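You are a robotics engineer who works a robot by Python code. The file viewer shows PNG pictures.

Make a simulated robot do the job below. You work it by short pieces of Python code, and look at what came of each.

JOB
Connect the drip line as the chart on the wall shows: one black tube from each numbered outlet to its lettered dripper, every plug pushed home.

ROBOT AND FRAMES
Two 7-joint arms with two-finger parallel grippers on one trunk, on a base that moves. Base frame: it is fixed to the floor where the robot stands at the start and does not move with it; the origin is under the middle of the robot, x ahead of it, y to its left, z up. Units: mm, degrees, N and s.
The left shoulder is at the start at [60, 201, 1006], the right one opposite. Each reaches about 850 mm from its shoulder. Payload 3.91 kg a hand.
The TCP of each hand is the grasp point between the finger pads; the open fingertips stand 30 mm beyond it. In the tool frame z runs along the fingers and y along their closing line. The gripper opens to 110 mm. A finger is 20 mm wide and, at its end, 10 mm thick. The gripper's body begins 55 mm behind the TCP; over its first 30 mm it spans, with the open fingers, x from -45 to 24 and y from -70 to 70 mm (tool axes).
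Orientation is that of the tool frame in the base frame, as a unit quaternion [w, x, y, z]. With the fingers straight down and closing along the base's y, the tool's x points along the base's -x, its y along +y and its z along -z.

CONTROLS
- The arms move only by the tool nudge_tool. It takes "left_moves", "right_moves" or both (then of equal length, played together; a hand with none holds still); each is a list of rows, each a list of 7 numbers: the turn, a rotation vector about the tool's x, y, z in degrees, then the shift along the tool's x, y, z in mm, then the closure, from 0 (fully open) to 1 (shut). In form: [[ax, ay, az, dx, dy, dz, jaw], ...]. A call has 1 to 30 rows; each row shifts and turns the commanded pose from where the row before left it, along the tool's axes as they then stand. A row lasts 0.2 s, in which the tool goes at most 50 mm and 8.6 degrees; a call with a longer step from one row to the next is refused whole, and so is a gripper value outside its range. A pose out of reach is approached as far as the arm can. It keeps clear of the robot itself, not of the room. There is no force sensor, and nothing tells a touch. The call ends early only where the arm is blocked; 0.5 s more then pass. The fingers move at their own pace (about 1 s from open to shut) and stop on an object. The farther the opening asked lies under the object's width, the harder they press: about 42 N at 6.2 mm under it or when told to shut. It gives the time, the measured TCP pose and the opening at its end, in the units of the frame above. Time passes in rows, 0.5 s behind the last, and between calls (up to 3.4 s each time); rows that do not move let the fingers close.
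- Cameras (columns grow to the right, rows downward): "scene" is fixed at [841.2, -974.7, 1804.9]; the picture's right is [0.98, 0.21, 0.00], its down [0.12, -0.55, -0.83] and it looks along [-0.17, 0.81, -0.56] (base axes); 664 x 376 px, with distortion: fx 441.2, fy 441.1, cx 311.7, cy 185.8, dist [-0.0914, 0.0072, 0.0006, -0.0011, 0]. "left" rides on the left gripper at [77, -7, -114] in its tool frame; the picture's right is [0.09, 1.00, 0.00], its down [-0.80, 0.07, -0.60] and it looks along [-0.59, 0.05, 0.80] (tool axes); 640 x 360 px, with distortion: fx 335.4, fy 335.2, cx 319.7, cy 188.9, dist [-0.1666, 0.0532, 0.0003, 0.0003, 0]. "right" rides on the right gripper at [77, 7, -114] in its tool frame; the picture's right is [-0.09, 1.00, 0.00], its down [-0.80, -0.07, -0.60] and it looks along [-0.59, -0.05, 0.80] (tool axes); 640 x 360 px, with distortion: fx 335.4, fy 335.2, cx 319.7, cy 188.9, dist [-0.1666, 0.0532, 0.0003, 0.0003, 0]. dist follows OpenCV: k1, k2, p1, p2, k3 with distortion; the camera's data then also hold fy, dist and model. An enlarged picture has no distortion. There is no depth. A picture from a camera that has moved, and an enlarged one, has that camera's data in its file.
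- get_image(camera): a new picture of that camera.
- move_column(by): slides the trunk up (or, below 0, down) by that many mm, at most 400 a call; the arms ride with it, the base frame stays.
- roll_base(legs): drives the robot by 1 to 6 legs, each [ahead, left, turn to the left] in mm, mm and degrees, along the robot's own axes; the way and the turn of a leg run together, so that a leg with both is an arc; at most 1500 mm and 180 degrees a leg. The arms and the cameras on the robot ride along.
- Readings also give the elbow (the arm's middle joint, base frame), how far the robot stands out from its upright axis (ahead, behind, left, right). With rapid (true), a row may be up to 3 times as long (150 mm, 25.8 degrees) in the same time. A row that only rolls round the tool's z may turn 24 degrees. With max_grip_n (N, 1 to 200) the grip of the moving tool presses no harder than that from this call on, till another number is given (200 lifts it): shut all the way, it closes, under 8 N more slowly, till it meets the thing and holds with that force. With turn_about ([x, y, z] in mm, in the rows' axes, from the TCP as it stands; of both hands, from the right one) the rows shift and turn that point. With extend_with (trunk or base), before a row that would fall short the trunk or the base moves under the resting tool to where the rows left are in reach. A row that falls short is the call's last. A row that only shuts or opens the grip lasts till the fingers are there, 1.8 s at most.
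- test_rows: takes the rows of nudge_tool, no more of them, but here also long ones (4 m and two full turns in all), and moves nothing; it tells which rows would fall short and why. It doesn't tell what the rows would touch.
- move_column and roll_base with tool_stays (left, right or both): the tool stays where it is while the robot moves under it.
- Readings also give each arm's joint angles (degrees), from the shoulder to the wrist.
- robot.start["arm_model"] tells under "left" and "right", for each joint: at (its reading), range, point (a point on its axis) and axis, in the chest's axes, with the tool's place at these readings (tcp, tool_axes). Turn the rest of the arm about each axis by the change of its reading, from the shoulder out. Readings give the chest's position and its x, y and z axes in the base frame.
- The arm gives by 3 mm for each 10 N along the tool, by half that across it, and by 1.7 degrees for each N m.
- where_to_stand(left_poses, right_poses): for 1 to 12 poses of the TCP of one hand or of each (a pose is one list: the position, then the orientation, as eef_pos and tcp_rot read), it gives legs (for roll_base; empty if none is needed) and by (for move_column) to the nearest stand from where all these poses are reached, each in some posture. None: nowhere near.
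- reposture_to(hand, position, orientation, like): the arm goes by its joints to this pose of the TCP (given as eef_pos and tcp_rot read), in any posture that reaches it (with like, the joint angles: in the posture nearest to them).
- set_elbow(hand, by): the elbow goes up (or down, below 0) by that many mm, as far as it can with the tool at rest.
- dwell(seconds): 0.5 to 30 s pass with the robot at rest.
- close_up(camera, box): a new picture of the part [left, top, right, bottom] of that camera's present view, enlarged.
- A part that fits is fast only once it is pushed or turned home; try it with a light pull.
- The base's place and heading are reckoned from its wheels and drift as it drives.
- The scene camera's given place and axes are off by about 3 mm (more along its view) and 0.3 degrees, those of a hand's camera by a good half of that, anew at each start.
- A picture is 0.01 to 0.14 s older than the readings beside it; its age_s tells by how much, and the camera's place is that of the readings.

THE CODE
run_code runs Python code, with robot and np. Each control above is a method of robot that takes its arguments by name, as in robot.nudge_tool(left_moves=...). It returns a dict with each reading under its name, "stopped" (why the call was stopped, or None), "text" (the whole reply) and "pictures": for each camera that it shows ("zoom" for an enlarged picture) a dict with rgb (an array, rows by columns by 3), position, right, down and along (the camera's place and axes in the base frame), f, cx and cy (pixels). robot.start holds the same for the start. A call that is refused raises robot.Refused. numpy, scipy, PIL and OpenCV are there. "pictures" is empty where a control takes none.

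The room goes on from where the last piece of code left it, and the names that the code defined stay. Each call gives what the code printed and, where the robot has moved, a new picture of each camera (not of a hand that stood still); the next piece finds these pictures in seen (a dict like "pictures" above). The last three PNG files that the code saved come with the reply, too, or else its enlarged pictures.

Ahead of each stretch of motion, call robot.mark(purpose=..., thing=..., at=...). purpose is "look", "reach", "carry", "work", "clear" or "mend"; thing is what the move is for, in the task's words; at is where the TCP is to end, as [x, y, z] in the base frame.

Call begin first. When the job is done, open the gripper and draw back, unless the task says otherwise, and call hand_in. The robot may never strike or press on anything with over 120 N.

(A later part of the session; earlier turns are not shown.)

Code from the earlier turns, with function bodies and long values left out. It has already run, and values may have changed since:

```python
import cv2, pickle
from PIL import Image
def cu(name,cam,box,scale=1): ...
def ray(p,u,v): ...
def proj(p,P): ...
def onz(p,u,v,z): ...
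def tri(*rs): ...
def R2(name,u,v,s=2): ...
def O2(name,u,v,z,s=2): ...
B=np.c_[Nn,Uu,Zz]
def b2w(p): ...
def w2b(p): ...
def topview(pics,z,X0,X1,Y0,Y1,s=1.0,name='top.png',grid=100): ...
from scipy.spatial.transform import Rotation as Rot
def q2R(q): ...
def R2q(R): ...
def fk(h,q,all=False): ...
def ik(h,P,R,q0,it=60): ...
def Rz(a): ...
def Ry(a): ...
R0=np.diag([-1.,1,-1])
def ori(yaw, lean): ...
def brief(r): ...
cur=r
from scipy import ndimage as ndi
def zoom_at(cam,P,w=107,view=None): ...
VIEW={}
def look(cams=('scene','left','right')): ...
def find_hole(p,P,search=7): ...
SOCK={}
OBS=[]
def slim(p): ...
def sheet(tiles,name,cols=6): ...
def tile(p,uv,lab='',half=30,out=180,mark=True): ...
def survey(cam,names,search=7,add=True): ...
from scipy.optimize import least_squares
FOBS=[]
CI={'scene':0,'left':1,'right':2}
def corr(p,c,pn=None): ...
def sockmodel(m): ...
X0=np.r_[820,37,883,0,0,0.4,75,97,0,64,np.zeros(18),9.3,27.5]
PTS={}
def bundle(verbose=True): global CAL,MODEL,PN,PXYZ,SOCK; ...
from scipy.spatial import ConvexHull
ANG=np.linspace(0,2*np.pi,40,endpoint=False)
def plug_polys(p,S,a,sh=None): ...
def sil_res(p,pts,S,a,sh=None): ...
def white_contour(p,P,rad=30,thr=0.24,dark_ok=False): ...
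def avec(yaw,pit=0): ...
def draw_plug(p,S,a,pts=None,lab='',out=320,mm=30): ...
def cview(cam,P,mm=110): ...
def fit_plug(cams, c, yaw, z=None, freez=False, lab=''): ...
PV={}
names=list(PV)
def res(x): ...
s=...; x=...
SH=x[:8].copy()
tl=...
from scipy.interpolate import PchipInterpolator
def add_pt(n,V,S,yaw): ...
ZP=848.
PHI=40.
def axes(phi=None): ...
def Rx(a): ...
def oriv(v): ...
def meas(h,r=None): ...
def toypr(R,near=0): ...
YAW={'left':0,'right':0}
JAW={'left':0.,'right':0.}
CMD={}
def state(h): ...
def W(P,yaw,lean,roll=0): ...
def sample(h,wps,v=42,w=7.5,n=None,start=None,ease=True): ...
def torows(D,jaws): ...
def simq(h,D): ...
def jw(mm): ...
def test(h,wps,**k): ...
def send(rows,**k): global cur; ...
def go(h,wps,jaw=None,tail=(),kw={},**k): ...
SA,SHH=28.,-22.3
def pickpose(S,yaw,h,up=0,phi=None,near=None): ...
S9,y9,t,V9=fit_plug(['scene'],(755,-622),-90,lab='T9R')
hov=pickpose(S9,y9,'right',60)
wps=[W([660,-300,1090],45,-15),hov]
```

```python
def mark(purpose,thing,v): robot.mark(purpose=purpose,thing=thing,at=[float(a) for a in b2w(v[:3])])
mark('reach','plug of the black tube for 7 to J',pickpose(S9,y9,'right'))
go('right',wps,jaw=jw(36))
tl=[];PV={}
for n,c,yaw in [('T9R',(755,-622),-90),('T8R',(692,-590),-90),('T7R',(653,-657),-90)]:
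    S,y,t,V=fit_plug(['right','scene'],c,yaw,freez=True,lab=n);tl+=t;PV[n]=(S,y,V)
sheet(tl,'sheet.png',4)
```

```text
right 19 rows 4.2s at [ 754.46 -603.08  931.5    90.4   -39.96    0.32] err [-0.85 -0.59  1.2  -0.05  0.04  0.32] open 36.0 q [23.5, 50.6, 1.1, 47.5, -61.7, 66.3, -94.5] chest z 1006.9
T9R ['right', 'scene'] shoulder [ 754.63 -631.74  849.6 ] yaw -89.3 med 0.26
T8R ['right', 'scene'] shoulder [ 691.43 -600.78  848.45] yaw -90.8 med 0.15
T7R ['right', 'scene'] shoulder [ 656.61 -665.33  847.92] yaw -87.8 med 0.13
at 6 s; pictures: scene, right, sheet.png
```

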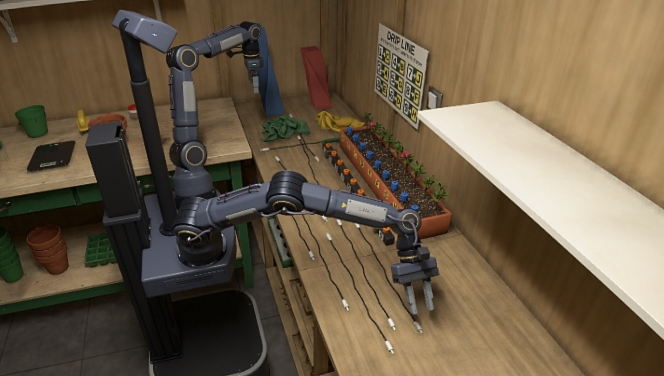

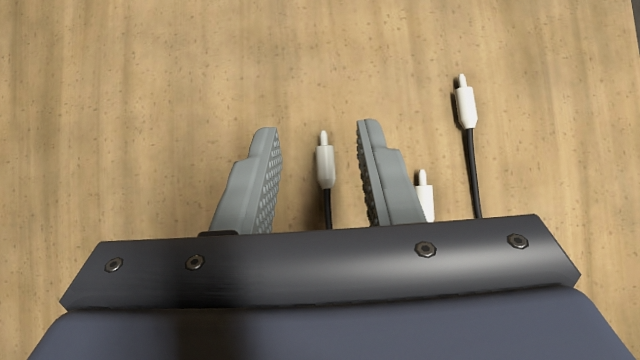

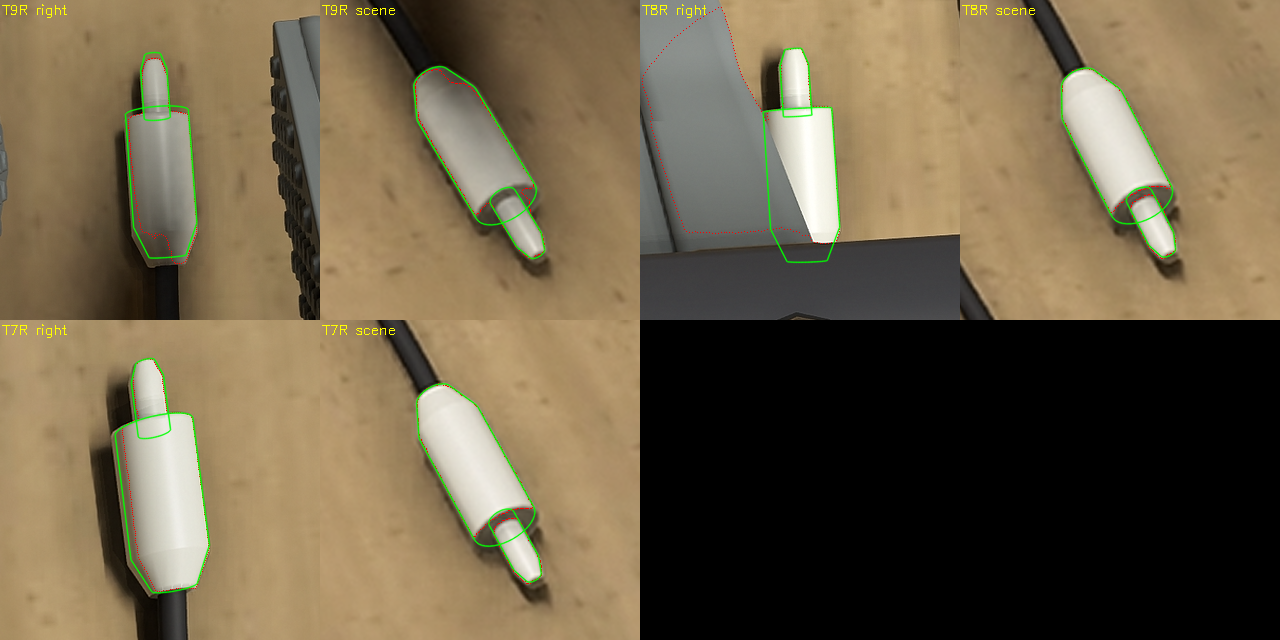

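```python
def feat(p):
    if '_F' not in p:
        im=cv2.GaussianBlur(p['rgb'].astype(np.float32),(0,0),0.8)
        L=im.mean(2);p['_F']=np.dstack([L/110,2.2*(im[...,0]-im[...,2])/(L+25)])
    return p['_F']
def edge_pts(p,S,a,rng=1.2,minmag=.12):
    F=feat(p);s=p['f']/np.linalg.norm(S-p['position']);polys=plug_polys(p,S,a);Q=[];Nn_=[]
    for k,(poly,eq) in enumerate(polys):
        cl=np.r_[poly,poly[:1]];seg=np.diff(cl,axis=0);ln=np.linalg.norm(seg,axis=1);cs=np.r_[0,np.cumsum(ln)]
        t=np.arange(0,cs[-1],0.5*s);i=np.minimum(np.searchsorted(cs,t,'right')-1,len(seg)-1)
        q=cl[i]+seg[i]*((t-cs[i])/ln[i])[:,None];n=np.c_[seg[i,1],-seg[i,0]]/ln[i][:,None]
        n*=np.sign(((q-poly.mean(0))*n).sum(1))[:,None]
        eo=polys[1-k][1];ok=(q@eo[:,:2].T+eo[:,2]).max(1)>0.6*s
        Q.append(q[ok]);Nn_.append(n[ok])
    Q=np.concatenate(Q);N=np.concatenate(Nn_);st=.25;ts=np.arange(-rng*s-1,rng*s+1+st,st)
    G=Q[:,None]+N[:,None]*ts[None,:,None]
    V=np.dstack([ndi.map_coordinates(F[...,c],[G[...,1],G[...,0]],order=1,mode='nearest') for c in range(2)])
    d=V[:,8:]-V[:,:-8];tc=ts[4:-4]
    g=np.hypot(np.minimum(d[...,0],0)+0.3*np.maximum(d[...,0],0),np.maximum(d[...,1],0))
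    g=ndi.gaussian_filter1d(g,2,axis=1);j=(g*(1-0.3*(tc/(rng*s))**2)).argmax(1)
    H,Wd=F.shape[:2];out=Q+N*tc[j][:,None]
    ok=(g[np.arange(len(j)),j]>minmag)&(j>0)&(j<len(tc)-1)&(out[:,0]>2)&(out[:,1]>2)&(out[:,0]<Wd-3)&(out[:,1]<H-3)
    return out[ok]
def refine(views,fun,x,extra=None,rngs=(2.,1.2,.7),sh=None):
    for rng in rngs:
        S,a=fun(x);E=[edge_pts(p,S,a,rng) for p in views]
        def res(x):
            S,a=fun(x);r=[sil_res(p,e,S,a)*(1 if np.linalg.norm(S-p['position'])<700 else .6) for p,e in zip(views,E) if len(e)]
            return np.concatenate(r+([np.atleast_1d(extra(x))] if extra else []))
        s=least_squares(res,x,loss='cauchy',f_scale=rng/5,diff_step=None);x=s.x
    return x,E,np.median(np.abs(s.fun))
def fit_plug(cams,c,yaw,z=None,freez=False,lab='',coarse=True):
    z=ZP if z is None else z
    P=b2w([c[0],c[1],z]);V=[cview(cam,P) for cam in cams];p=V[0][0]
    m=np.r_[c,z]+10*w2b(avec(yaw));x=np.array([m[0],m[1],yaw,z])
    fun=lambda x:(b2w([x[0],x[1],x[3] if freez else z]),avec(x[2]))
    if coarse:
        pts=white_contour(p,P,30);m=w2b(onz(p,*(pts.min(0)+pts.max(0))/2,z))+8*w2b(avec(yaw));x[:2]=m[:2]
        for fs in (2,.5): x=least_squares(lambda x:np.r_[sil_res(p,pts,*fun(x)),x[3]-z],x,loss='cauchy',f_scale=fs).x
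    x,E,med=refine([v[0] for v in V],fun,x,extra=lambda x:.02*(x[3]-z))
    S=np.array([x[0],x[1],x[3] if freez else z])
    print(lab,cams,'shoulder',S,'yaw',x[2].round(1),'med',med.round(2))
    VV=[(v[0],e,cam,{k:w for k,w in v[1].items()}) for v,e,cam in zip(V,E,cams)]
    return S,x[2],[draw_plug(p,b2w(S),avec(x[2]),e,lab+' '+cam) for p,e,cam,_ in VV],VV
tl=[];PV={};PTS.pop('T9R')
for n,c,yaw in [('T9R',(755,-622),-90),('T8R',(692,-590),-90),('T7R',(653,-657),-90)]:
    S,y,t,V=fit_plug(['scene','right'],c,yaw,freez=True,lab=n);tl+=t;PV[n]=(S,y,V);add_pt(n,V,S,y)
sheet(tl,'sheet.png',4)
# all lying plugs share one height
src=None
def bundle(verbose=True):
    global CAL,SOCK,MODEL,PXYZ,PN,ZP
    keys=sorted({(o[0],o[4]) for o in OBS if o[0]!='scene'}|{(o[0],o[3]) for v in PTS.values() for o in v if o[0]!='scene'})
    ki={k:i for i,k in enumerate(keys)};pn=list(PTS)
    p0=[w2b(onz(PTS[n][0][1],*PTS[n][0][2],ZP))[:2] for n in pn]
    x0=np.r_[X0,ZP,np.zeros(6*len(keys)),np.ravel(p0)];n0=len(X0)+1;n1=n0+6*len(keys)
    def pts(x):
        Rm=Rot.from_rotvec(np.radians(x[3:6])).as_matrix();nz=Rm[:,2];Q=x[n1:].reshape(-1,2)
        return b2w(np.c_[Q,x[30]-((Q-[700,0])@nz[:2])])
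    def res(x):
        S=sockmodel(x[:10]);C=x[10:28].reshape(3,6);N=x[n0:n1].reshape(-1,6);Q=pts(x);r=[];cache={}
        def one(c,p,uv,t,P,sig):
            k=(c,t if c!='scene' else 0)
            if k not in cache: cache[k]=corr(p,C[CI[c]],None if c=='scene' else N[ki[(c,t)]])
            q=dict(cache[k]);q.update(f=p['f'],cx=p['cx'],cy=p['cy'])
            r.extend((proj(q,P)-uv)*np.linalg.norm(P-q['position'])/q['f']/sig)
        for c,n,p,uv,t in OBS: one(c,p,uv,t,S[n],0.15)
        for j,n in enumerate(pn):
            for c,p,uv,t in PTS[n]: one(c,p,uv,t,Q[j],0.25)
        for h,sg,sx,p,R,P,uv in FOBS:
            q=corr(p,C[CI[h]]);r.extend((proj(q,P+R@np.array([sx*x[28],55*sg,x[29]]))-uv)*160/q['f']/0.25)
        r.extend(C[0]/[6,6,8,.4,.4,.4]);r.extend((C[1:]/[1.7,1.7,2.2,.2,.2,.2]).ravel())
        r.extend((N/[.4,.4,.4,.06,.06,.06]).ravel());r.extend([x[3]/.1,x[4]/.1,x[8]/1])
        return np.array(r)
    s=least_squares(res,x0,loss='soft_l1',f_scale=2.5,max_nfev=12,x_scale='jac');x=s.x
    MODEL=x[:10];SOCK=sockmodel(MODEL);CAL={c:x[10:28].reshape(3,6)[i] for c,i in CI.items()};ZP=x[30]
    PXYZ=dict(zip(pn,pts(x)));PN={k:x[n0:n1].reshape(-1,6)[i] for k,i in ki.items()}
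    sd=np.sqrt(np.diag(np.linalg.inv(s.jac.T@s.jac)))
    if verbose:
        print('rms',np.sqrt(np.mean(s.fun**2)).round(2),'model',MODEL,'sd',sd[:10]);print(CAL);print('sd',sd[16:28]);print('finger,ZP',x[28:31],sd[28:31])
bundle();print({n:w2b(v) for n,v in PXYZ.items()},PN)
```

```text
T9R ['scene', 'right'] shoulder [ 766.69 -615.49  825.84] yaw -89.5 med 0.07
T8R ['scene', 'right'] shoulder [ 691.47 -600.88  848.39] yaw -90.5 med 0.05
T7R ['scene', 'right'] shoulder [ 656.7  -665.37  847.78] yaw -87.6 med 0.07
rms 7.37 model [820.35  37.21 884.1   -0.12   0.1    0.27  74.5   95.11   0.29  64.77] sd [0.95 0.8  2.16 0.08 0.1  0.1  0.15 0.42 0.62 0.48]
{'scene': array([-1.63,  0.94, -1.77, -0.04, -0.07, -0.  ]), 'left': array([ 0.24,  0.6 , -0.58, -0.25,  0.12, -0.63]), 'right': array([ 0.12, -0.03,  1.38, -0.05,  0.01,  0.09])}
sd [0.49 0.96 1.19 0.22 0.14 0.23 0.4  0.88 1.15 0.14 0.11 0.09]
finger,ZP [  9.46  26.14 846.69] [0.13 1.39 2.11]
{'T5L': array([552.63, 185.35, 846.56]), 'T5R': array([ 561.76, -285.68,  847.5 ]), 'T6L': array([590.37, -34.61, 846.94]), 'T7L': array([ 641.21, -198.75,  847.19]), 'T4R': array([ 659.89, -116.8 ,  846.99]), 'T3R': array([698.59,  36.84, 846.61]), 'T9R': array([ 758.07, -630.04,  847.87]), 'T8R': array([ 691.04, -603.1 ,  847.93]), 'T7R': array([ 655.61, -667.82,  848.12])} {('left', 2.2): array([ 1.37,  0.67,  0.18,  0.1 , -0.05,  0.15]), ('right', 2.2): array([ 0.5 ,  0.17,  0.79,  0.04, -0.06, -0.01]), ('right', 6.4): array([ 0.75, -1.58, -0.11, -0.18, -0.03,  0.  ])}
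at 6 s; pictures: sheet.png
```

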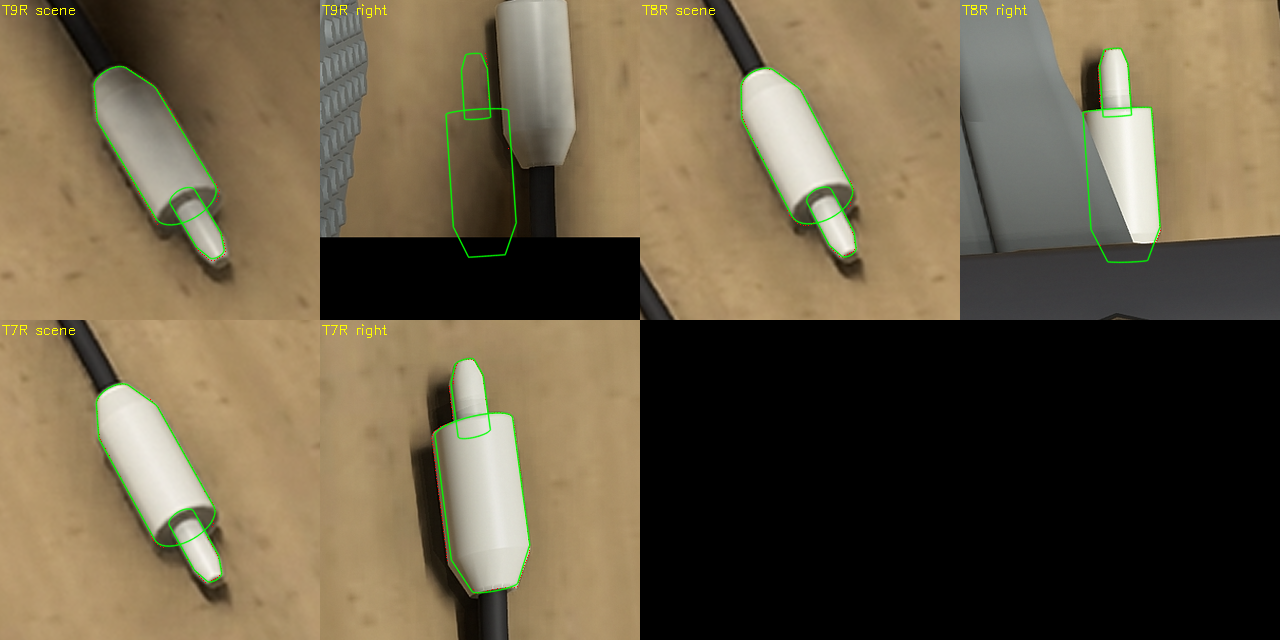

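```python
PTS.pop('T9R');bundle()
S,y,t,V=fit_plug(['scene','right'],(754.8,-621),-89.5,freez=True,lab='T9R',coarse=False);sheet(t,'sheet.png',4)
add_pt('T9R',V,S,y);bundle();print({n:w2b(v) for n,v in PXYZ.items()},PN)
```

```text
rms 3.18 model [820.42  37.11 883.58  -0.13   0.12   0.24  74.65  95.3    0.23  65.25] sd [1.03 0.92 2.22 0.09 0.1  0.12 0.19 0.47 0.71 0.54]
{'scene': array([-1.62,  1.06, -2.54, -0.04, -0.07,  0.01]), 'left': array([ 0.17,  0.04, -0.22,  0.01,  0.12, -0.08]), 'right': array([-0.01,  0.11,  0.5 , -0.04,  0.  ,  0.05])}
sd [0.5  0.92 1.2  0.17 0.15 0.12 0.5  0.89 1.22 0.14 0.12 0.1 ]
finger,ZP [  9.45  26.57 846.82] [0.12 1.43 2.16]
T9R ['scene', 'right'] shoulder [ 756.27 -631.95  844.23] yaw -90.4 med 0.05
rms 3.24 model [820.48  37.15 883.8   -0.12   0.17   0.26  74.56  95.12   0.37  65.  ] sd [0.98 0.83 2.14 0.08 0.11 0.1  0.16 0.44 0.66 0.51]
{'scene': array([-1.57,  1.07, -2.18, -0.04, -0.07, -0.02]), 'left': array([ 0.13,  0.29, -0.28,  0.03,  0.12,  0.04]), 'right': array([ 0.03,  0.06,  0.87, -0.04,  0.01,  0.08])}
sd [0.49 0.91 1.18 0.18 0.14 0.12 0.45 0.88 1.18 0.13 0.11 0.09]
finger,ZP [  9.46  26.54 846.4 ] [0.12 1.39 2.09]
{'T5L': array([552.13, 185.42, 846.45]), 'T5R': array([ 561.5 , -286.1 ,  847.39]), 'T6L': array([590.  , -34.73, 846.79]), 'T7L': array([ 641.03, -199.04,  846.98]), 'T4R': array([ 659.7 , -117.  ,  846.76]), 'T3R': array([698.37,  36.83, 846.33]), 'T8R': array([ 692.41, -601.67,  847.67]), 'T7R': array([ 657.2 , -666.79,  847.9 ]), 'T9R': array([ 756.53, -631.2 ,  847.54])} {('left', 2.2): array([-0.47,  0.51, -0.26,  0.09,  0.02,  0.12]), ('right', 2.2): array([ 0.41,  0.16,  0.68,  0.03, -0.05, -0.01]), ('right', 6.4): array([ 0.72, -0.43,  0.32, -0.07, -0.03,  0.02])}
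at 6 s; pictures: sheet.png
```

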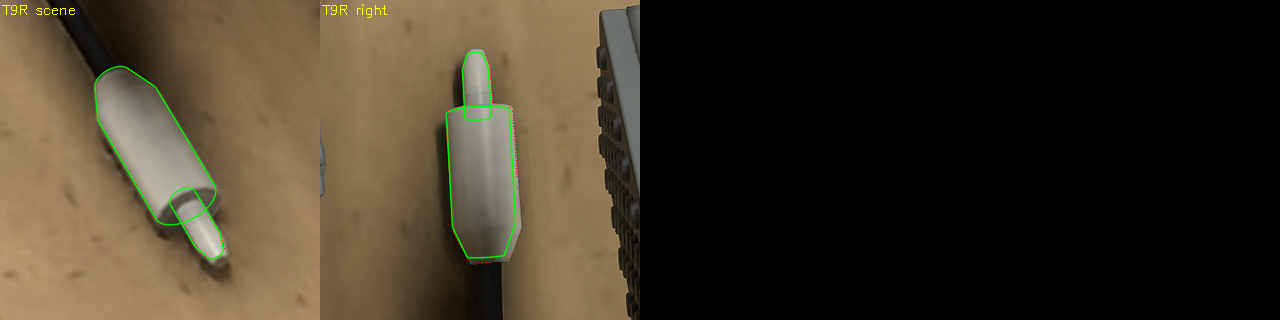

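```python
def resid():
    for c,n,p,uv,t in OBS:
        q=corr(p,CAL[c],PN.get((c,t)));e=(proj(q,SOCK[n])-uv)*np.linalg.norm(SOCK[n]-q['position'])/q['f']
        if np.abs(e).max()>.25: print(c,n,t,e)
    for n in PTS:
        for c,p,uv,t in PTS[n]:
            q=corr(p,CAL[c],PN.get((c,t)));e=(proj(q,PXYZ[n])-uv)*np.linalg.norm(PXYZ[n]-q['position'])/q['f']
            print(c,n,t,e)
resid()
```

```text
scene A 2.2 [ 0.01 -0.32]
scene 5 2.2 [-0.05  0.29]
scene 7 2.2 [0.11 0.33]
scene 8 2.2 [-0.03  0.34]
scene 9 2.2 [-0.1   0.56]
scene J 2.2 [0.12 0.28]
right 3 2.2 [-0.55  0.67]
right 4 2.2 [-0.1   0.47]
right 6 2.2 [0.37 0.01]
right 7 2.2 [ 0.26 -0.11]
right 8 2.2 [ 0.23 -0.4 ]
left 4 2.2 [0.09 3.87]
right T5L 2.2 [-0.48 -0.29]
scene T5L 2.2 [-3.07 -0.42]
right T5R 2.2 [-0.28 -0.06]
scene T5R 2.2 [-0.44 -0.11]
right T6L 2.2 [-0.09  0.08]
scene T6L 2.2 [-1.57  0.11]
right T7L 2.2 [-0.06  0.05]
scene T7L 2.2 [-0.54  0.15]
right T4R 2.2 [0.01 0.13]
scene T4R 2.2 [-0.71  0.29]
right T3R 2.2 [-0.04  0.16]
scene T3R 2.2 [-0.94  0.28]
scene T8R 6.4 [ 0.25 -2.36]
right T8R 6.4 [-1.09 -0.02]
scene T7R 6.4 [ 0.63 -2.5 ]
right T7R 6.4 [-0.93 -0.09]
scene T9R 6.4 [ 0.15 -2.75]
right T9R 6.4 [-0.9  -0.24]
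at 6 s; pictures: none, as the robot has not moved
```

```python
def orth(p):
    u,_,vt=np.linalg.svd(np.c_[p['right'],p['down'],p['along']]);return u@vt
SN=list(sockmodel(X0[:10]))
EXTRA=[]
def bundle(verbose=True):
    global CAL,SOCK,MODEL,PXYZ,PN,ZP,FING
    pn=list(PTS)
    A=[(c,p,uv,t,SN.index(n),.15) for c,n,p,uv,t in OBS]+[(c,p,uv,t,18+j,.25) for j,n in enumerate(pn) for c,p,uv,t in PTS[n]]
    keys=sorted({(a[0],a[3]) for a in A if a[0]!='scene'});ki={k:i+1 for i,k in enumerate(keys)}
    ci=np.array([CI[a[0]] for a in A]);kk=np.array([ki.get((a[0],a[3]),0) for a in A]);pi=np.array([a[4] for a in A]);sg=np.array([a[5] for a in A])
    Rc=np.array([orth(a[1]) for a in A]);Pc=np.array([a[1]['position'] for a in A])
    xy=np.array([[(a[2][0]-a[1]['cx'])/a[1]['f'],(a[2][1]-a[1]['cy'])/a[1]['f']] for a in A])
    p0=[w2b(onz(PTS[n][0][1],*PTS[n][0][2],ZP))[:2] for n in pn]
    x0=np.r_[X0,ZP,np.zeros(6*len(keys)),np.ravel(p0)];n0=len(X0)+1;n1=n0+6*len(keys)
    def pts(x):
        nz=Rot.from_rotvec(np.radians(x[3:6])).as_matrix()[:,2];Q=x[n1:].reshape(-1,2)
        return b2w(np.c_[Q,x[30]-((Q-[700,0])@nz[:2])])
    def res(x):
        S=sockmodel(x[:10]);C=x[10:28].reshape(3,6);N=np.r_[np.zeros((1,6)),x[n0:n1].reshape(-1,6)]
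        X=np.r_[np.array([S[n] for n in SN]),pts(x)][pi]
        pos=Pc+np.einsum('nij,nj->ni',Rc,C[ci,:3])+N[kk,:3]
        R=Rot.from_rotvec(np.radians(N[:,3:])).as_matrix()[kk]@Rc@Rot.from_rotvec(np.radians(C[:,3:])).as_matrix()[ci]
        L=np.einsum('nji,nj->ni',R,X-pos);e=(L[:,:2]-xy*L[:,2:])*(L[:,2]/np.linalg.norm(L,axis=1)/sg)[:,None]
        r=[e.ravel()]
        for h,s_,sx,p,R_,P,uv in FOBS:
            q=corr(p,C[CI[h]]);r.append((proj(q,P+R_@np.array([sx*x[28],55*s_,x[29]]))-uv)*160/q['f']/0.25)
        r+=[C[0]/[6,6,8,.4,.4,.4],(C[1:]/[1.7,1.7,2.2,.2,.2,.2]).ravel(),(N[1:]/[.4,.4,.4,.08,.08,.08]).ravel(),[x[3]/.1,x[4]/.1,x[8]/1]]
        for f in EXTRA: r.append(np.atleast_1d(f(x,S)))
        return np.concatenate(r)
    def jac(x):
        r0=res(x);return np.array([(res(x+1e-4*e)-r0)/1e-4 for e in np.eye(len(x))]).T
    x=x0
    for it in range(7):
        r=res(x);J=jac(x);w=np.ones_like(r) if it<2 else 1/np.sqrt(1+(r/3)**2)
        x=x-np.linalg.lstsq(J*w[:,None],r*w,rcond=None)[0]
    MODEL=x[:10];SOCK=sockmodel(MODEL);CAL={c:x[10:28].reshape(3,6)[i] for c,i in CI.items()};ZP=x[30];FING=x[28:30]
    PXYZ=dict(zip(pn,pts(x)));PN={k:x[n0:n1].reshape(-1,6)[i-1] for k,i in ki.items()}
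    sd=np.sqrt(np.diag(np.linalg.inv(J.T@J)))
    if verbose:
        print('rms',np.sqrt(np.mean(res(x)**2)).round(2),'model',MODEL,'sd',sd[:10]);print(CAL);print('sd',sd[16:28]);print('finger,ZP',x[28:31],sd[28:31])
bundle();resid();print(PN)
```

```text
rms 0.39 model [816.55  36.93 885.35   0.05  -0.02   0.65  73.96  95.16   0.35  63.64] sd [0.79 0.68 1.89 0.07 0.09 0.08 0.12 0.38 0.59 0.46]
{'scene': array([ 6.39,  0.46,  2.25, -0.04, -0.45,  0.03]), 'left': array([ 0.23,  0.77, -1.68,  0.09,  0.11, -0.14]), 'right': array([ 0.37, -0.61,  2.88, -0.07, -0.01,  0.03])}
sd [0.42 0.85 1.09 0.15 0.13 0.1  0.35 0.83 1.07 0.12 0.1  0.08]
finger,ZP [  9.47  26.51 847.77] [0.1  1.3  1.86]
right T5L 2.2 [-0.17 -0.  ]
scene T5L 2.2 [-0.04 -0.18]
right T5R 2.2 [-0.05 -0.1 ]
scene T5R 2.2 [ 0.05 -0.05]
right T6L 2.2 [0.03 0.08]
scene T6L 2.2 [-0.06  0.06]
right T7L 2.2 [-0.02  0.01]
scene T7L 2.2 [-0.01 -0.02]
right T4R 2.2 [0.05 0.02]
scene T4R 2.2 [-0.01  0.08]
right T3R 2.2 [ 0.07 -0.06]
scene T3R 2.2 [0.07 0.1 ]
scene T8R 6.4 [0.02 0.16]
right T8R 6.4 [-0.01  0.13]
scene T7R 6.4 [0.08 0.03]
right T7R 6.4 [0.08 0.06]
scene T9R 6.4 [-0.1  -0.21]
right T9R 6.4 [-0.05 -0.17]
{('left', 2.2): array([-0.04, -0.01, -0.05,  0.  ,  0.03, -0.01]), ('right', 2.2): array([ 0.01,  0.01, -0.01,  0.  , -0.01, -0.01]), ('right', 6.4): array([ 0.01, -0.01,  0.06, -0.  , -0.  , -0.02])}
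at 6 s; pictures: none, as the robot has not moved
```

```python
SA,SHH=27.,-21.3
S9=w2b(PXYZ['T9R']);y9=-89.6
g=pickpose(S9,y9,'right');print(S9,g)
def go_rows(h,Ds,jaws,kw={}):
    D=np.array([state(h)]+list(Ds));rows=torows(D,jaws);YAW[h]=D[-1,3];CMD[h]=D[-1].copy();t0=cur['clock'];send({h:rows},**kw)
    s=state(h);print(h,len(rows),'rows %.1fs'%(cur['clock']-t0),'at',s,'err',s-D[-1],'open',cur[h+'_opening'],'q',cur[h+'_joint angles'],'chest z',cur['chest position'][2])
def up(v,dz): return v+np.r_[0,0,dz,0,0,0]
go_rows('right',[up(g,z) for z in (42,20,7,2.5,0)],[jw(36)]*5)
def grip_view(h,mm=90,scene=True,name='sheet.png'):
    P,R=meas(h);a,u=axes();C=b2w(P+R@((SA-9)*a+SHH*u));ims=[]
    for cam in (h,'scene'):
        p,_=cview(cam,C,mm);ims.append(cv2.resize(p['rgb'],(640,360)))
    sheet(ims,name,2)
grip_view('right')
```

```text
[ 755.04 -630.42  847.25] [ 754.85 -603.42  868.55   90.4   -40.      0.  ]
right 5 rows 1.3s at [ 754.21 -603.97  869.5    90.38  -40.22   -0.25] err [-0.64 -0.55  0.95 -0.02 -0.22 -0.25] open 36.0 q [24.7, 55.0, -1.0, 50.5, -63.4, 60.0, -88.3] chest z 1007.0
at 8 s; pictures: scene, right, sheet.png
```

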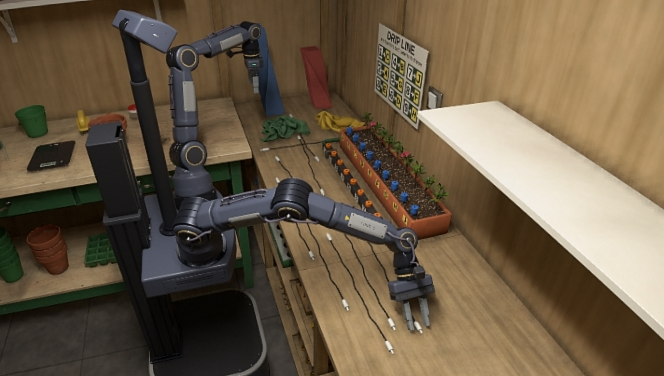

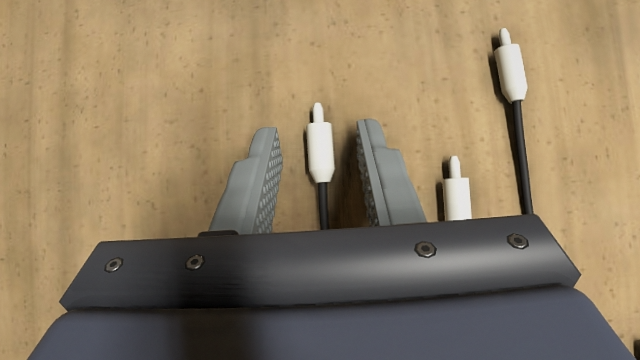

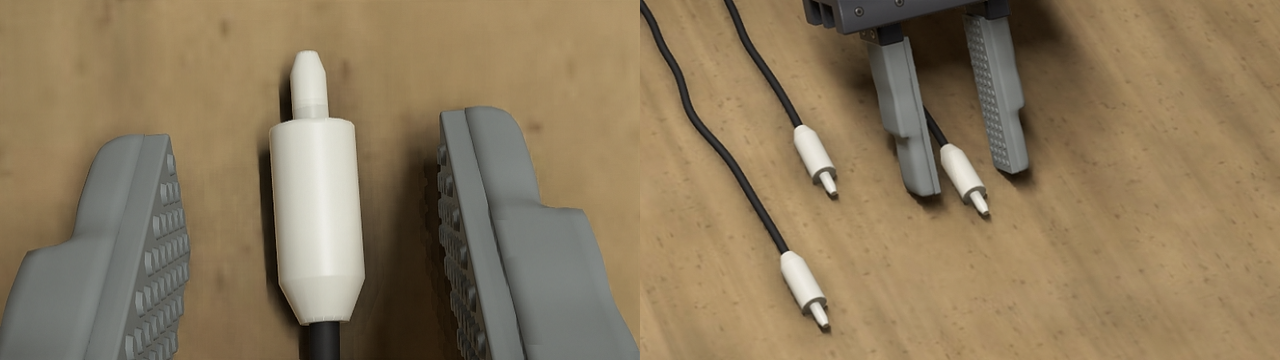

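```python
tl=[]
for n,c,yaw in [('T9R',(755,-620.5),-89.6),('T7R',(656.5,-655),-87.6)]:
    S,y,t,V=fit_plug(['scene','right'],c,yaw,freez=True,lab=n,coarse=False);tl+=t;add_pt(n,V,S,y)
    S,y,t,V=fit_plug(['right'],c,yaw,freez=True,lab=n,coarse=False)
sheet(tl,'sheet.png',4)
bundle()
P,R=meas('right');a,u=axes();d=R.T@(w2b(PXYZ['T9R'])-P);print('a,h,y',d@a,d@u,d[1])
p,_=cview('scene',b2w([738,-615,850]),40);im=cv2.resize(p['rgb'],None,fx=2,fy=2,interpolation=cv2.INTER_CUBIC)
for y in(-18,18):
    for x in (-9.5,9.5):
        uv=proj(p,b2w(P+R@[x,y,FING[1]]))*2+.5;cv2.drawMarker(im,tuple(int(round(k)) for k in uv),(0,255,0),cv2.MARKER_CROSS,7,1)
Image.fromarray(im).save('z.png')
```

```text
T9R ['scene', 'right'] shoulder [ 755.   -630.47  847.03] yaw -90.1 med 0.1
T9R ['right'] shoulder [ 754.62 -629.06  852.28] yaw -89.6 med 0.06
T7R ['scene', 'right'] shoulder [ 656.69 -665.11  846.52] yaw -87.7 med 0.07
T7R ['right'] shoulder [ 660.38 -662.14  852.51] yaw -87.8 med 0.05
rms 0.41 model [816.56  37.1  884.74   0.08  -0.02   0.65  73.99  95.19   0.35  63.68] sd [0.77 0.67 1.79 0.06 0.09 0.07 0.11 0.37 0.59 0.46]
{'scene': array([ 6.37,  1.67,  2.04, -0.02, -0.45,  0.04]), 'left': array([ 0.16,  0.62, -1.41,  0.1 ,  0.13, -0.14]), 'right': array([ 0.29, -0.76,  3.12, -0.05,  0.01,  0.04])}
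sd [0.42 0.84 1.07 0.15 0.12 0.1  0.34 0.82 1.06 0.12 0.1  0.08]
finger,ZP [  9.47  26.83 847.12] [0.1  1.28 1.76]
a,h,y 26.657417669430146 -23.309395339857204 -0.5150314948466965
at 8 s; pictures: sheet.png, z.png
```

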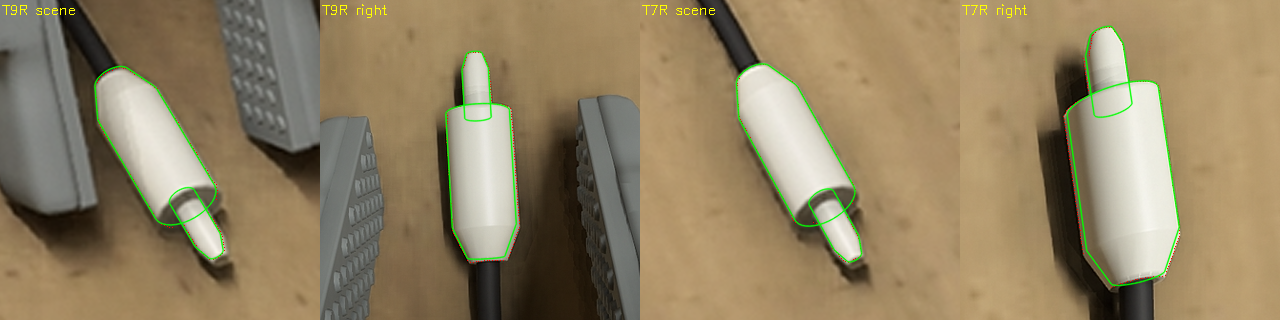

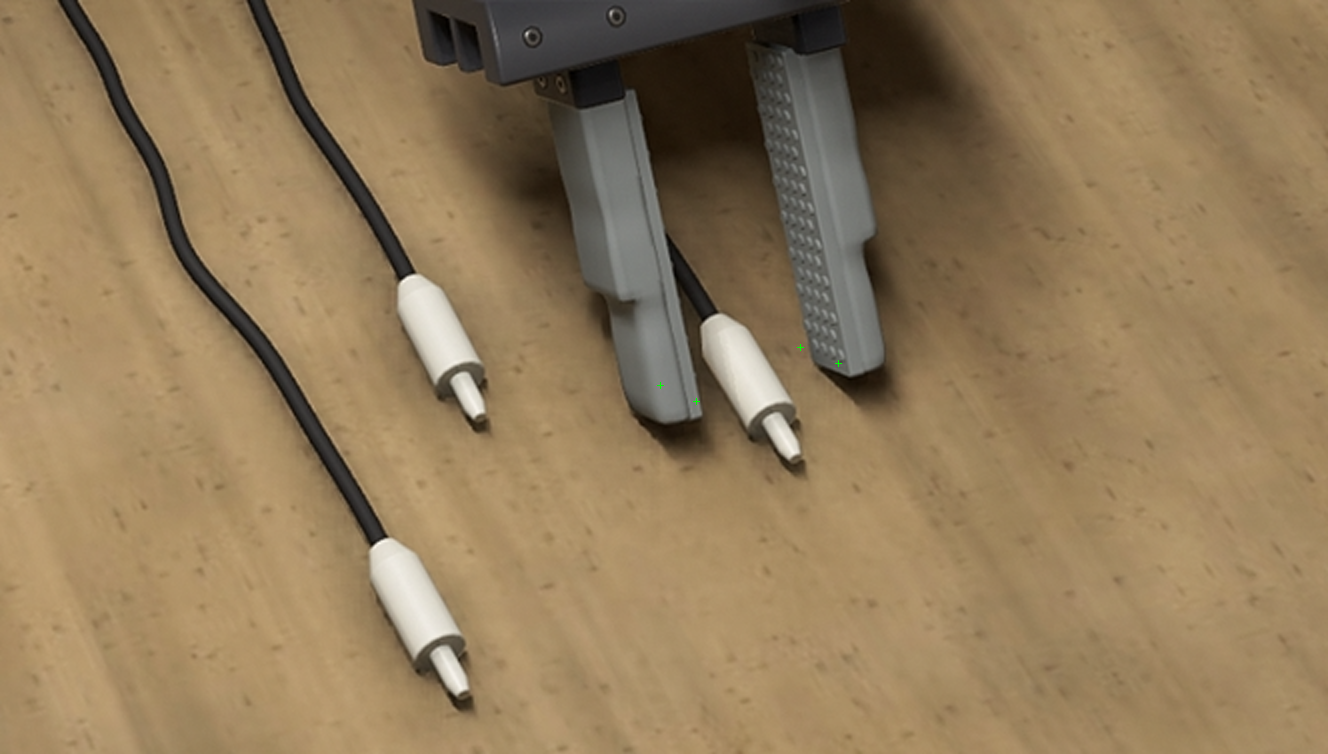

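```python
Pw=np.array(cur['right_eef_pos']);Rw=q2R(cur['right_tcp_rot'])
_,raw_s=cview('scene',b2w([738,-615,850]),40)
_,raw_h=cview('right',b2w(P+R@((SA-9)*a+SHH*u)),90)
print([ (y,proj(corr(raw_s,CAL['scene']),Pw+Rw@[9.5,y,27])*2) for y in(-18,18)],[(y,proj(corr(raw_h,CAL['right']),Pw+Rw@[9.5,y,27])) for y in (-18,18)])
# (cam, half opening signed, x sign, pose, R, P, uv)
F2=[(h,55*sg,sx,p,R_,P_,uv) for h,sg,sx,p,R_,P_,uv in FOBS]
sy=-18 if proj(corr(raw_s,CAL['scene']),Pw+Rw@[9.5,-18,27])[0]>proj(corr(raw_s,CAL['scene']),Pw+Rw@[9.5,18,27])[0] else 18
for y,sx,uv in [(sy,-1,(812,357)),(sy,1,(849,377)),(-sy,1,(702,417))]: F2.append(('scene',y,sx,slim(raw_s),Rw,Pw,(np.array(uv)+.5)/2-.5))
for y,uv in [(-18,(169,134*358/360)),(18,(441,111*358/360))]: F2.append(('right',y,1,slim(raw_h),Rw,Pw,np.array(uv)))
FOBS=[]
X0=np.r_[X0[:28],9.5,29.5]
DY=[0.]
def fres(x,S):
    C=x[10:28].reshape(3,6);r=[]
    def one(dy):
        r=[]
        for h,y,sx,p,R_,P_,uv in F2:
            q=corr(p,C[CI[h]]);X=P_+R_@np.array([sx*x[28],y+np.sign(y)*dy,x[29]])
            r.append((proj(q,X)-uv)*np.linalg.norm(X-q['position'])/q['f']/(.5 if h=='scene' else .25))
        return np.concatenate(r)
    r0=one(0);j=one(1)-r0;dy=-(j@r0)/(j@j);DY[0]=dy
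    return np.r_[r0+dy*j,(x[29]-29.7)/.8]
EXTRA=[fres];bundle();print(DY,PN)
d=R.T@(w2b(PXYZ['T9R'])-P);print('a,h,y',d@a,d@u,d[1])
```

```text
[(-18, array([837.55, 362.83])), (18, array([695.57, 401.03]))] [(-18, array([179.98, 136.65])), (18, array([444.68, 115.63]))]
rms 0.67 model [815.2   37.1  885.6    0.04  -0.03   0.66  74.01  95.21   0.34  63.7 ] sd [0.69 0.62 1.02 0.06 0.09 0.06 0.08 0.36 0.59 0.45]
{'scene': array([ 5.16,  0.21,  0.75, -0.05, -0.45,  0.02]), 'left': array([ 0.13, -0.51, -2.96,  0.08,  0.14, -0.16]), 'right': array([ 0.74, -1.7 ,  1.52, -0.08, -0.04,  0.05])}
sd [0.41 0.59 0.73 0.15 0.12 0.09 0.31 0.53 0.71 0.12 0.09 0.07]
finger,ZP [  9.8   29.53 847.95] [0.09 0.69 0.97]
[np.float64(1.222001436657747)] {('left', 2.2): array([-0.03,  0.02, -0.05,  0.01,  0.02,  0.01]), ('right', 2.2): array([ 0.04, -0.04, -0.01, -0.01, -0.02,  0.01]), ('right', 6.4): array([-0.52,  0.11, -0.1 ,  0.03,  0.06, -0.06]), ('right', 7.7): array([-0.48,  0.02,  0.16, -0.01,  0.06, -0.01])}
a,h,y 26.932153379299855 -22.033027727290253 0.5626643208886317
at 8 s; pictures: 108_zoom.png, 109_zoom.png
```

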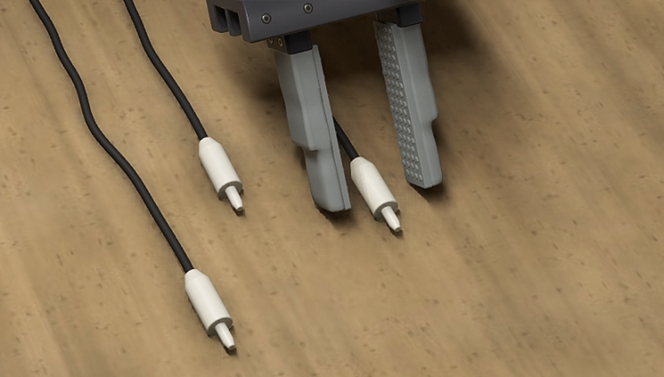

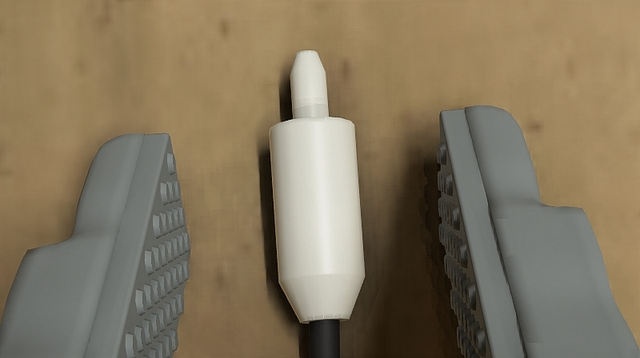

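```python
SA,SHH=28.3,-22.9
s0=state('right');g=s0+np.r_[0,1.4,0.3,0,0,0]
go_rows('right',[g,g],[jw(30),1.0])
def inhand(h,scene=False,x0=None,lab=''):
    P,R=meas(h);a,u=axes();y=np.array([0,1.,0])
    C=b2w(P+R@((SA-9)*a+SHH*u));views=[cview(h,C,90)[0]]+([cview('scene',C,60)[0]] if scene else [])
    def tool(x):
        d=a+np.tan(np.radians(x[3]))*u+np.tan(np.radians(x[4]))*y
        return x[0]*a+x[1]*u+x[2]*y,d/np.linalg.norm(d)
    def fun(x):
        s,d=tool(x);return b2w(P+R@s),b2w(R@d)
    x=np.array([SA,SHH,0,0,0]) if x0 is None else x0
    x,E,med=refine(views,fun,x,extra=lambda x:[.15*(x[1]-SHH),.03*x[3]],rngs=(2.5,1.2,.6))
    print(h,'in hand a,h,y,pitch,yaw',x,'med',med.round(2))
    return x,tool(x),[draw_plug(p,*fun(x),e,lab,400,26) for p,e in zip(views,E)]
xh,th_,t=inhand('right',True);sheet(t,'sheet.png',2)
```

```text
right 2 rows 0.9s at [ 754.71 -602.42  869.8    90.4   -39.85   -0.16] err [0.5  0.15 0.   0.03 0.37 0.09] open 10.4 q [24.7, 54.7, -0.9, 50.8, -63.1, 60.2, -88.3] chest z 1006.9
right in hand a,h,y,pitch,yaw [ 28.95 -22.86   0.84  -1.26  -0.22] med 0.08
at 9 s; pictures: scene, right, sheet.png
```

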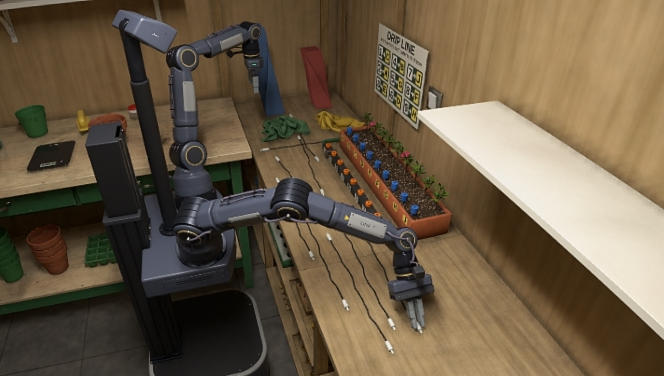

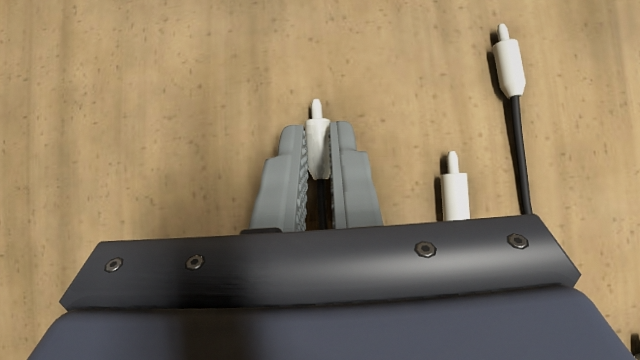

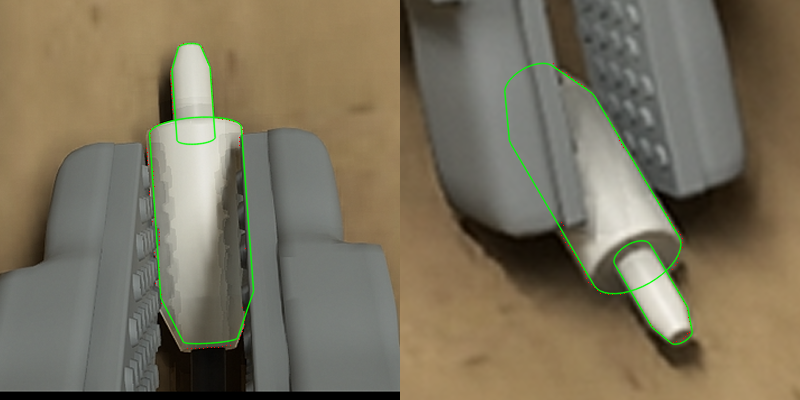

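```python
def inspose(n,h,T,gap,yaw=0,vertical=True):
    # T=(shoulder, axis) in tool frame; gap = height of the shoulder above the socket's top
    s,d=T;R=oriv([yaw,90-PHI])
    if vertical:
        v=R@d;ax=np.cross(v,[0,0,-1.]);R=Rot.from_rotvec(ax/ max(np.linalg.norm(ax),1e-9)*np.arcsin(np.linalg.norm(ax))).as_matrix()@R
    return np.r_[w2b(SOCK[n])+[0,0,gap]-R@s,toypr(R,yaw)]
a,u=axes();TN=(28.9*a-22.9*u,a)
hv=inspose('J','right',TN,25);print(hv,w2b(SOCK['J']))
s0=state('right')
wps=[W(s0[:3]+[5,10,55],88,-34),W([815,-450,1010],45,10),W(hv[:3]+[-8,-25,32],5,45),hv]
test('right',wps)
print(simq('right',sample('right',wps)).round(0))
```

```text
[ 890.88 -257.53 1003.05    0.     50.      0.  ] [ 913.78 -257.53  949.15]
20 rows; q end [  1.4  40.1   1.1  72.4 -40.8  20.   22.6   0. ]
right hand would fall short: row 5, 6, 8 (row 5: joint 4 at its end (1 is at the shoulder); short by 4.0 mm and 1.0 degrees; another posture of the arm reaches the last pose; with extend_with the robot looks for a place from which the rows are in reach)
[[  25.   54.    1.   48.  -61.   64.  -92.    0.]
 [  24.   53.    4.   41.  -56.   72.  -98.    0.]
 [  24.   56.    6.   30.  -51.   81. -101.    0.]
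 [  22.   60.    8.   17.  -47.   90. -103.    0.]
 [  20.   71.    9.    2.  -46.  103. -107.    0.]
 [  18.   75.   10.    2.  -45.  112. -108.    1.]
 [  17.   77.   11.    2.  -43.  115. -104.    1.]
 [  17.   77.   13.    2.  -40.  115.  -96.    1.]
 [  16.   75.   15.    2.  -37.  115.  -88.    1.]
 [  16.   72.   18.    2.  -34.  115.  -78.    1.]
 [  17.   66.   21.    2.  -31.  105.  -66.    0.]
 [  21.   56.   24.   19.  -27.   92.  -54.    0.]
 [  23.   51.   26.   30.  -25.   82.  -45.    0.]
 [  23.   47.   26.   39.  -24.   73.  -37.    0.]
 [  22.   44.   26.   47.  -24.   63.  -29.    0.]
 [  20.   42.   24.   54.  -25.   53.  -20.    0.]
 [  17.   40.   21.   60.  -28.   44.  -10.    0.]
 [  11.   39.   15.   65.  -32.   34.    3.    0.]
 [   5.   39.    7.   70.  -38.   25.   15.    0.]
 [   1.   40.    1.   72.  -41.   20.   23.    0.]]
at 9 s; pictures: scene
```

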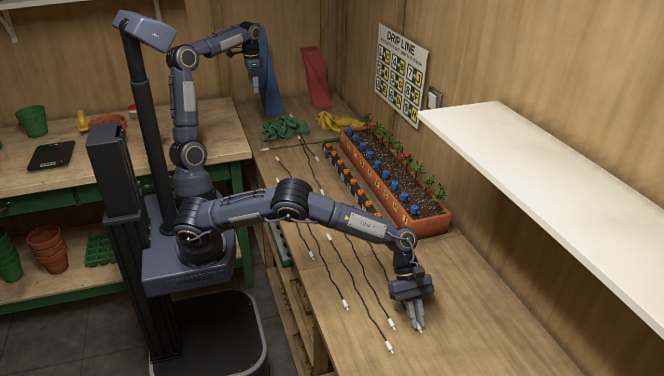

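```python
wps=[W(s0[:3]+[-3,28,45],84,-32),W([752,-440,975],42,10),W(hv[:3]+[-25,-25,25],6,44),hv]
D=sample('right',wps);Q=simq('right',D);print(Q.round(0)[:,[3,5,7]].T)
tr=robot.test_rows(right_moves=torows(D,[1.]*len(D)))['text'];print(tr)
if 'every row' in tr:
    mark('carry','plug of the black tube to dripper J',up(hv,-25))
    go('right',wps)
    xh,th_,t=inhand('right',True,xh);sheet(t,'sheet.png',2)
    cu('z','scene',[340,150,460,290],2)
```

```text
[[48. 44. 40. 37. 34. 34. 36. 39. 44. 50. 56. 60. 63. 65. 67. 69. 70. 72.
  72.]
 [65. 73. 79. 84. 88. 90. 90. 88. 84. 79. 74. 68. 61. 55. 47. 40. 31. 23.
  19.]
 [ 0.  0.  0.  0.  0.  0.  0.  0.  0.  0.  0.  0.  0.  0.  0.  0.  0.  0.
   0.]]
every row is in reach
right 19 rows 4.3s at [ 887.94 -257.49 1000.3     0.03   50.19    0.06] err [-2.95  0.04 -2.75  0.03  0.19  0.06] open 10.4 q [-2.8, 39.6, -6.1, 73.9, -31.3, 17.2, 16.6] chest z 1006.0
right in hand a,h,y,pitch,yaw [ 29.43 -23.76   0.88  -0.08   2.04] med 0.15
z {'position': array([ 841.2, -974.7, 1804.9]), 'right': array([0.98, 0.21, 0.  ]), 'down': array([ 0.12, -0.55, -0.83]), 'along': array([-0.17,  0.81, -0.56]), 'f': 1168.8, 'cx': 94.6, 'cy': 96.0, 'age_s': 0.041} (377, 664, 3)
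at 14 s; pictures: scene, right, sheet.png, z.png
```

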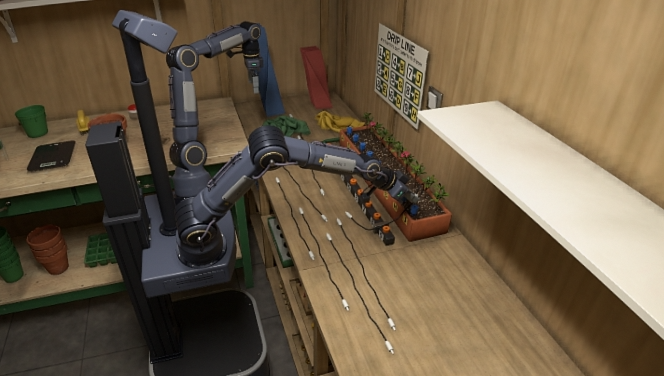

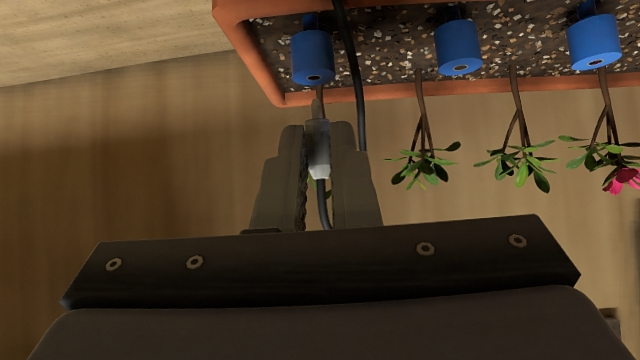

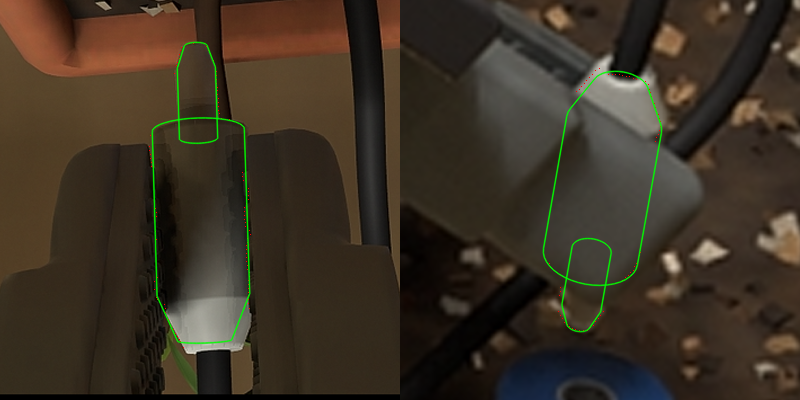

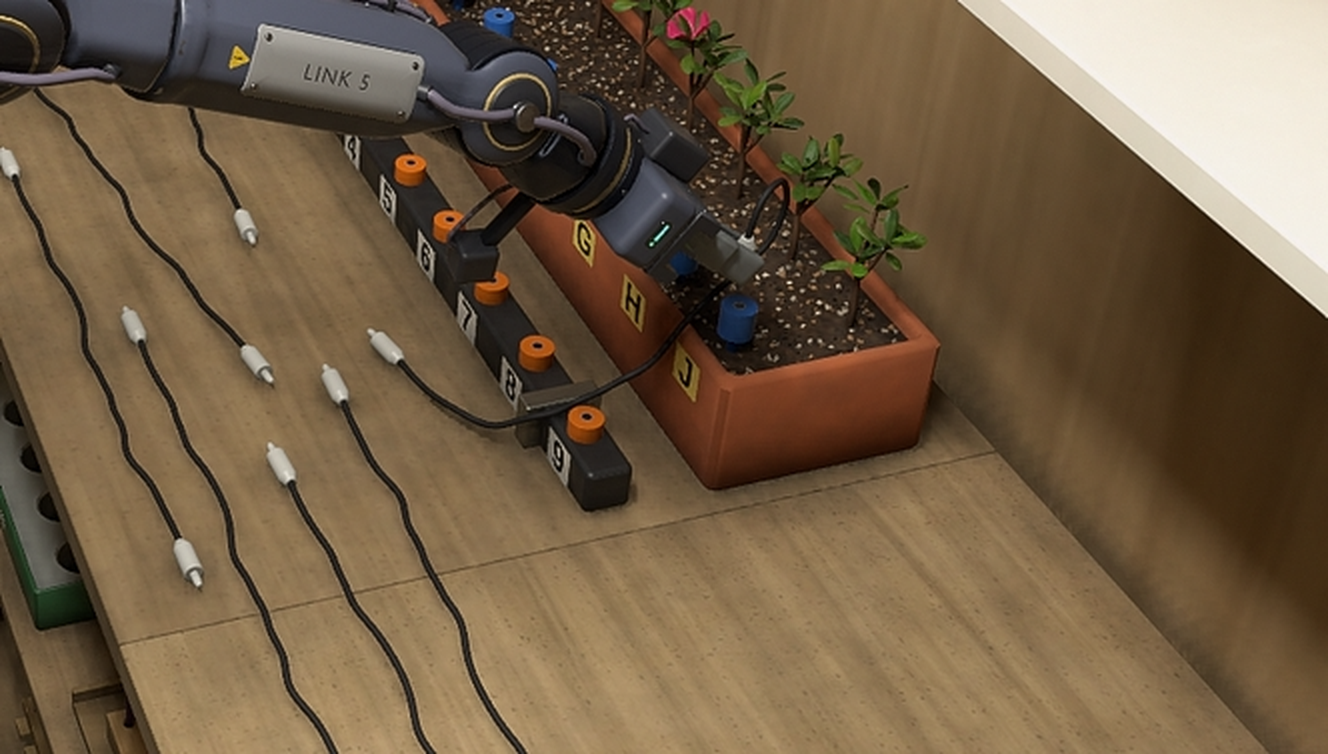

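```python
def bright(im,g=.55,norm=True):
    im=im.astype(float);m=np.percentile(im,99) if norm else 255
    return (np.clip(im/m,0,1)**g*255).astype(np.uint8)
def mk(im,uv,k=1,col=(0,255,0)): cv2.drawMarker(im,tuple(int(round((x+.5)*k-.5)) for x in uv),col,cv2.MARKER_CROSS,9,1)
def align_view(h,n,T=None,name='al.png',mm=(100,62)):
    P,R=meas(h);s,d=T or TN;S=b2w(P+R@s);ax=b2w(R@d);ims=[]
    for cam,m in zip((h,'scene'),mm):
        p,_=cview(cam,(SOCK[n]+S-10*ax)/2,m*1.5);k=2 if cam==h else 3.5
        im=cv2.resize(bright(p['rgb']),None,fx=k,fy=k,interpolation=cv2.INTER_CUBIC)
        for poly,_ in plug_polys(p,S,ax): cv2.polylines(im,[(((poly+.5)*k-.5)*16).astype(np.int32)],True,(0,255,0),1,cv2.LINE_AA,4)
        for r_ in(3.1,11):
            c=proj(p,SOCK[n]+r_*np.c_[np.cos(ANG),np.sin(ANG),0*ANG]);cv2.polylines(im,[(((c+.5)*k-.5)*16).astype(np.int32)],True,(255,255,0),1,cv2.LINE_AA,4)
        c=(proj(p,(SOCK[n]+S-10*ax)/2)*k).astype(int);l=int(np.clip(c[0]-320,0,im.shape[1]-640));t=int(np.clip(c[1]-350,0,im.shape[0]-700))
        ims.append(im[t:t+700,l:l+640])
    sheet(ims,name,2)
    print('shoulder-socket',w2b(S-SOCK[n]),'tip',w2b(S+11*ax-SOCK[n]))
tl=survey('right',['J','H','G','F'],add=False);sheet(tl,'sheet.png');print(len(tl))
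TN=(29.0*a-22.9*u+np.array([0,.84,0]),a)
align_view('right','J')
```

```text
1
shoulder-socket [-2.85  0.92 22.22] tip [-2.82  0.94 11.22]
at 14 s; pictures: sheet.png, al.png
```

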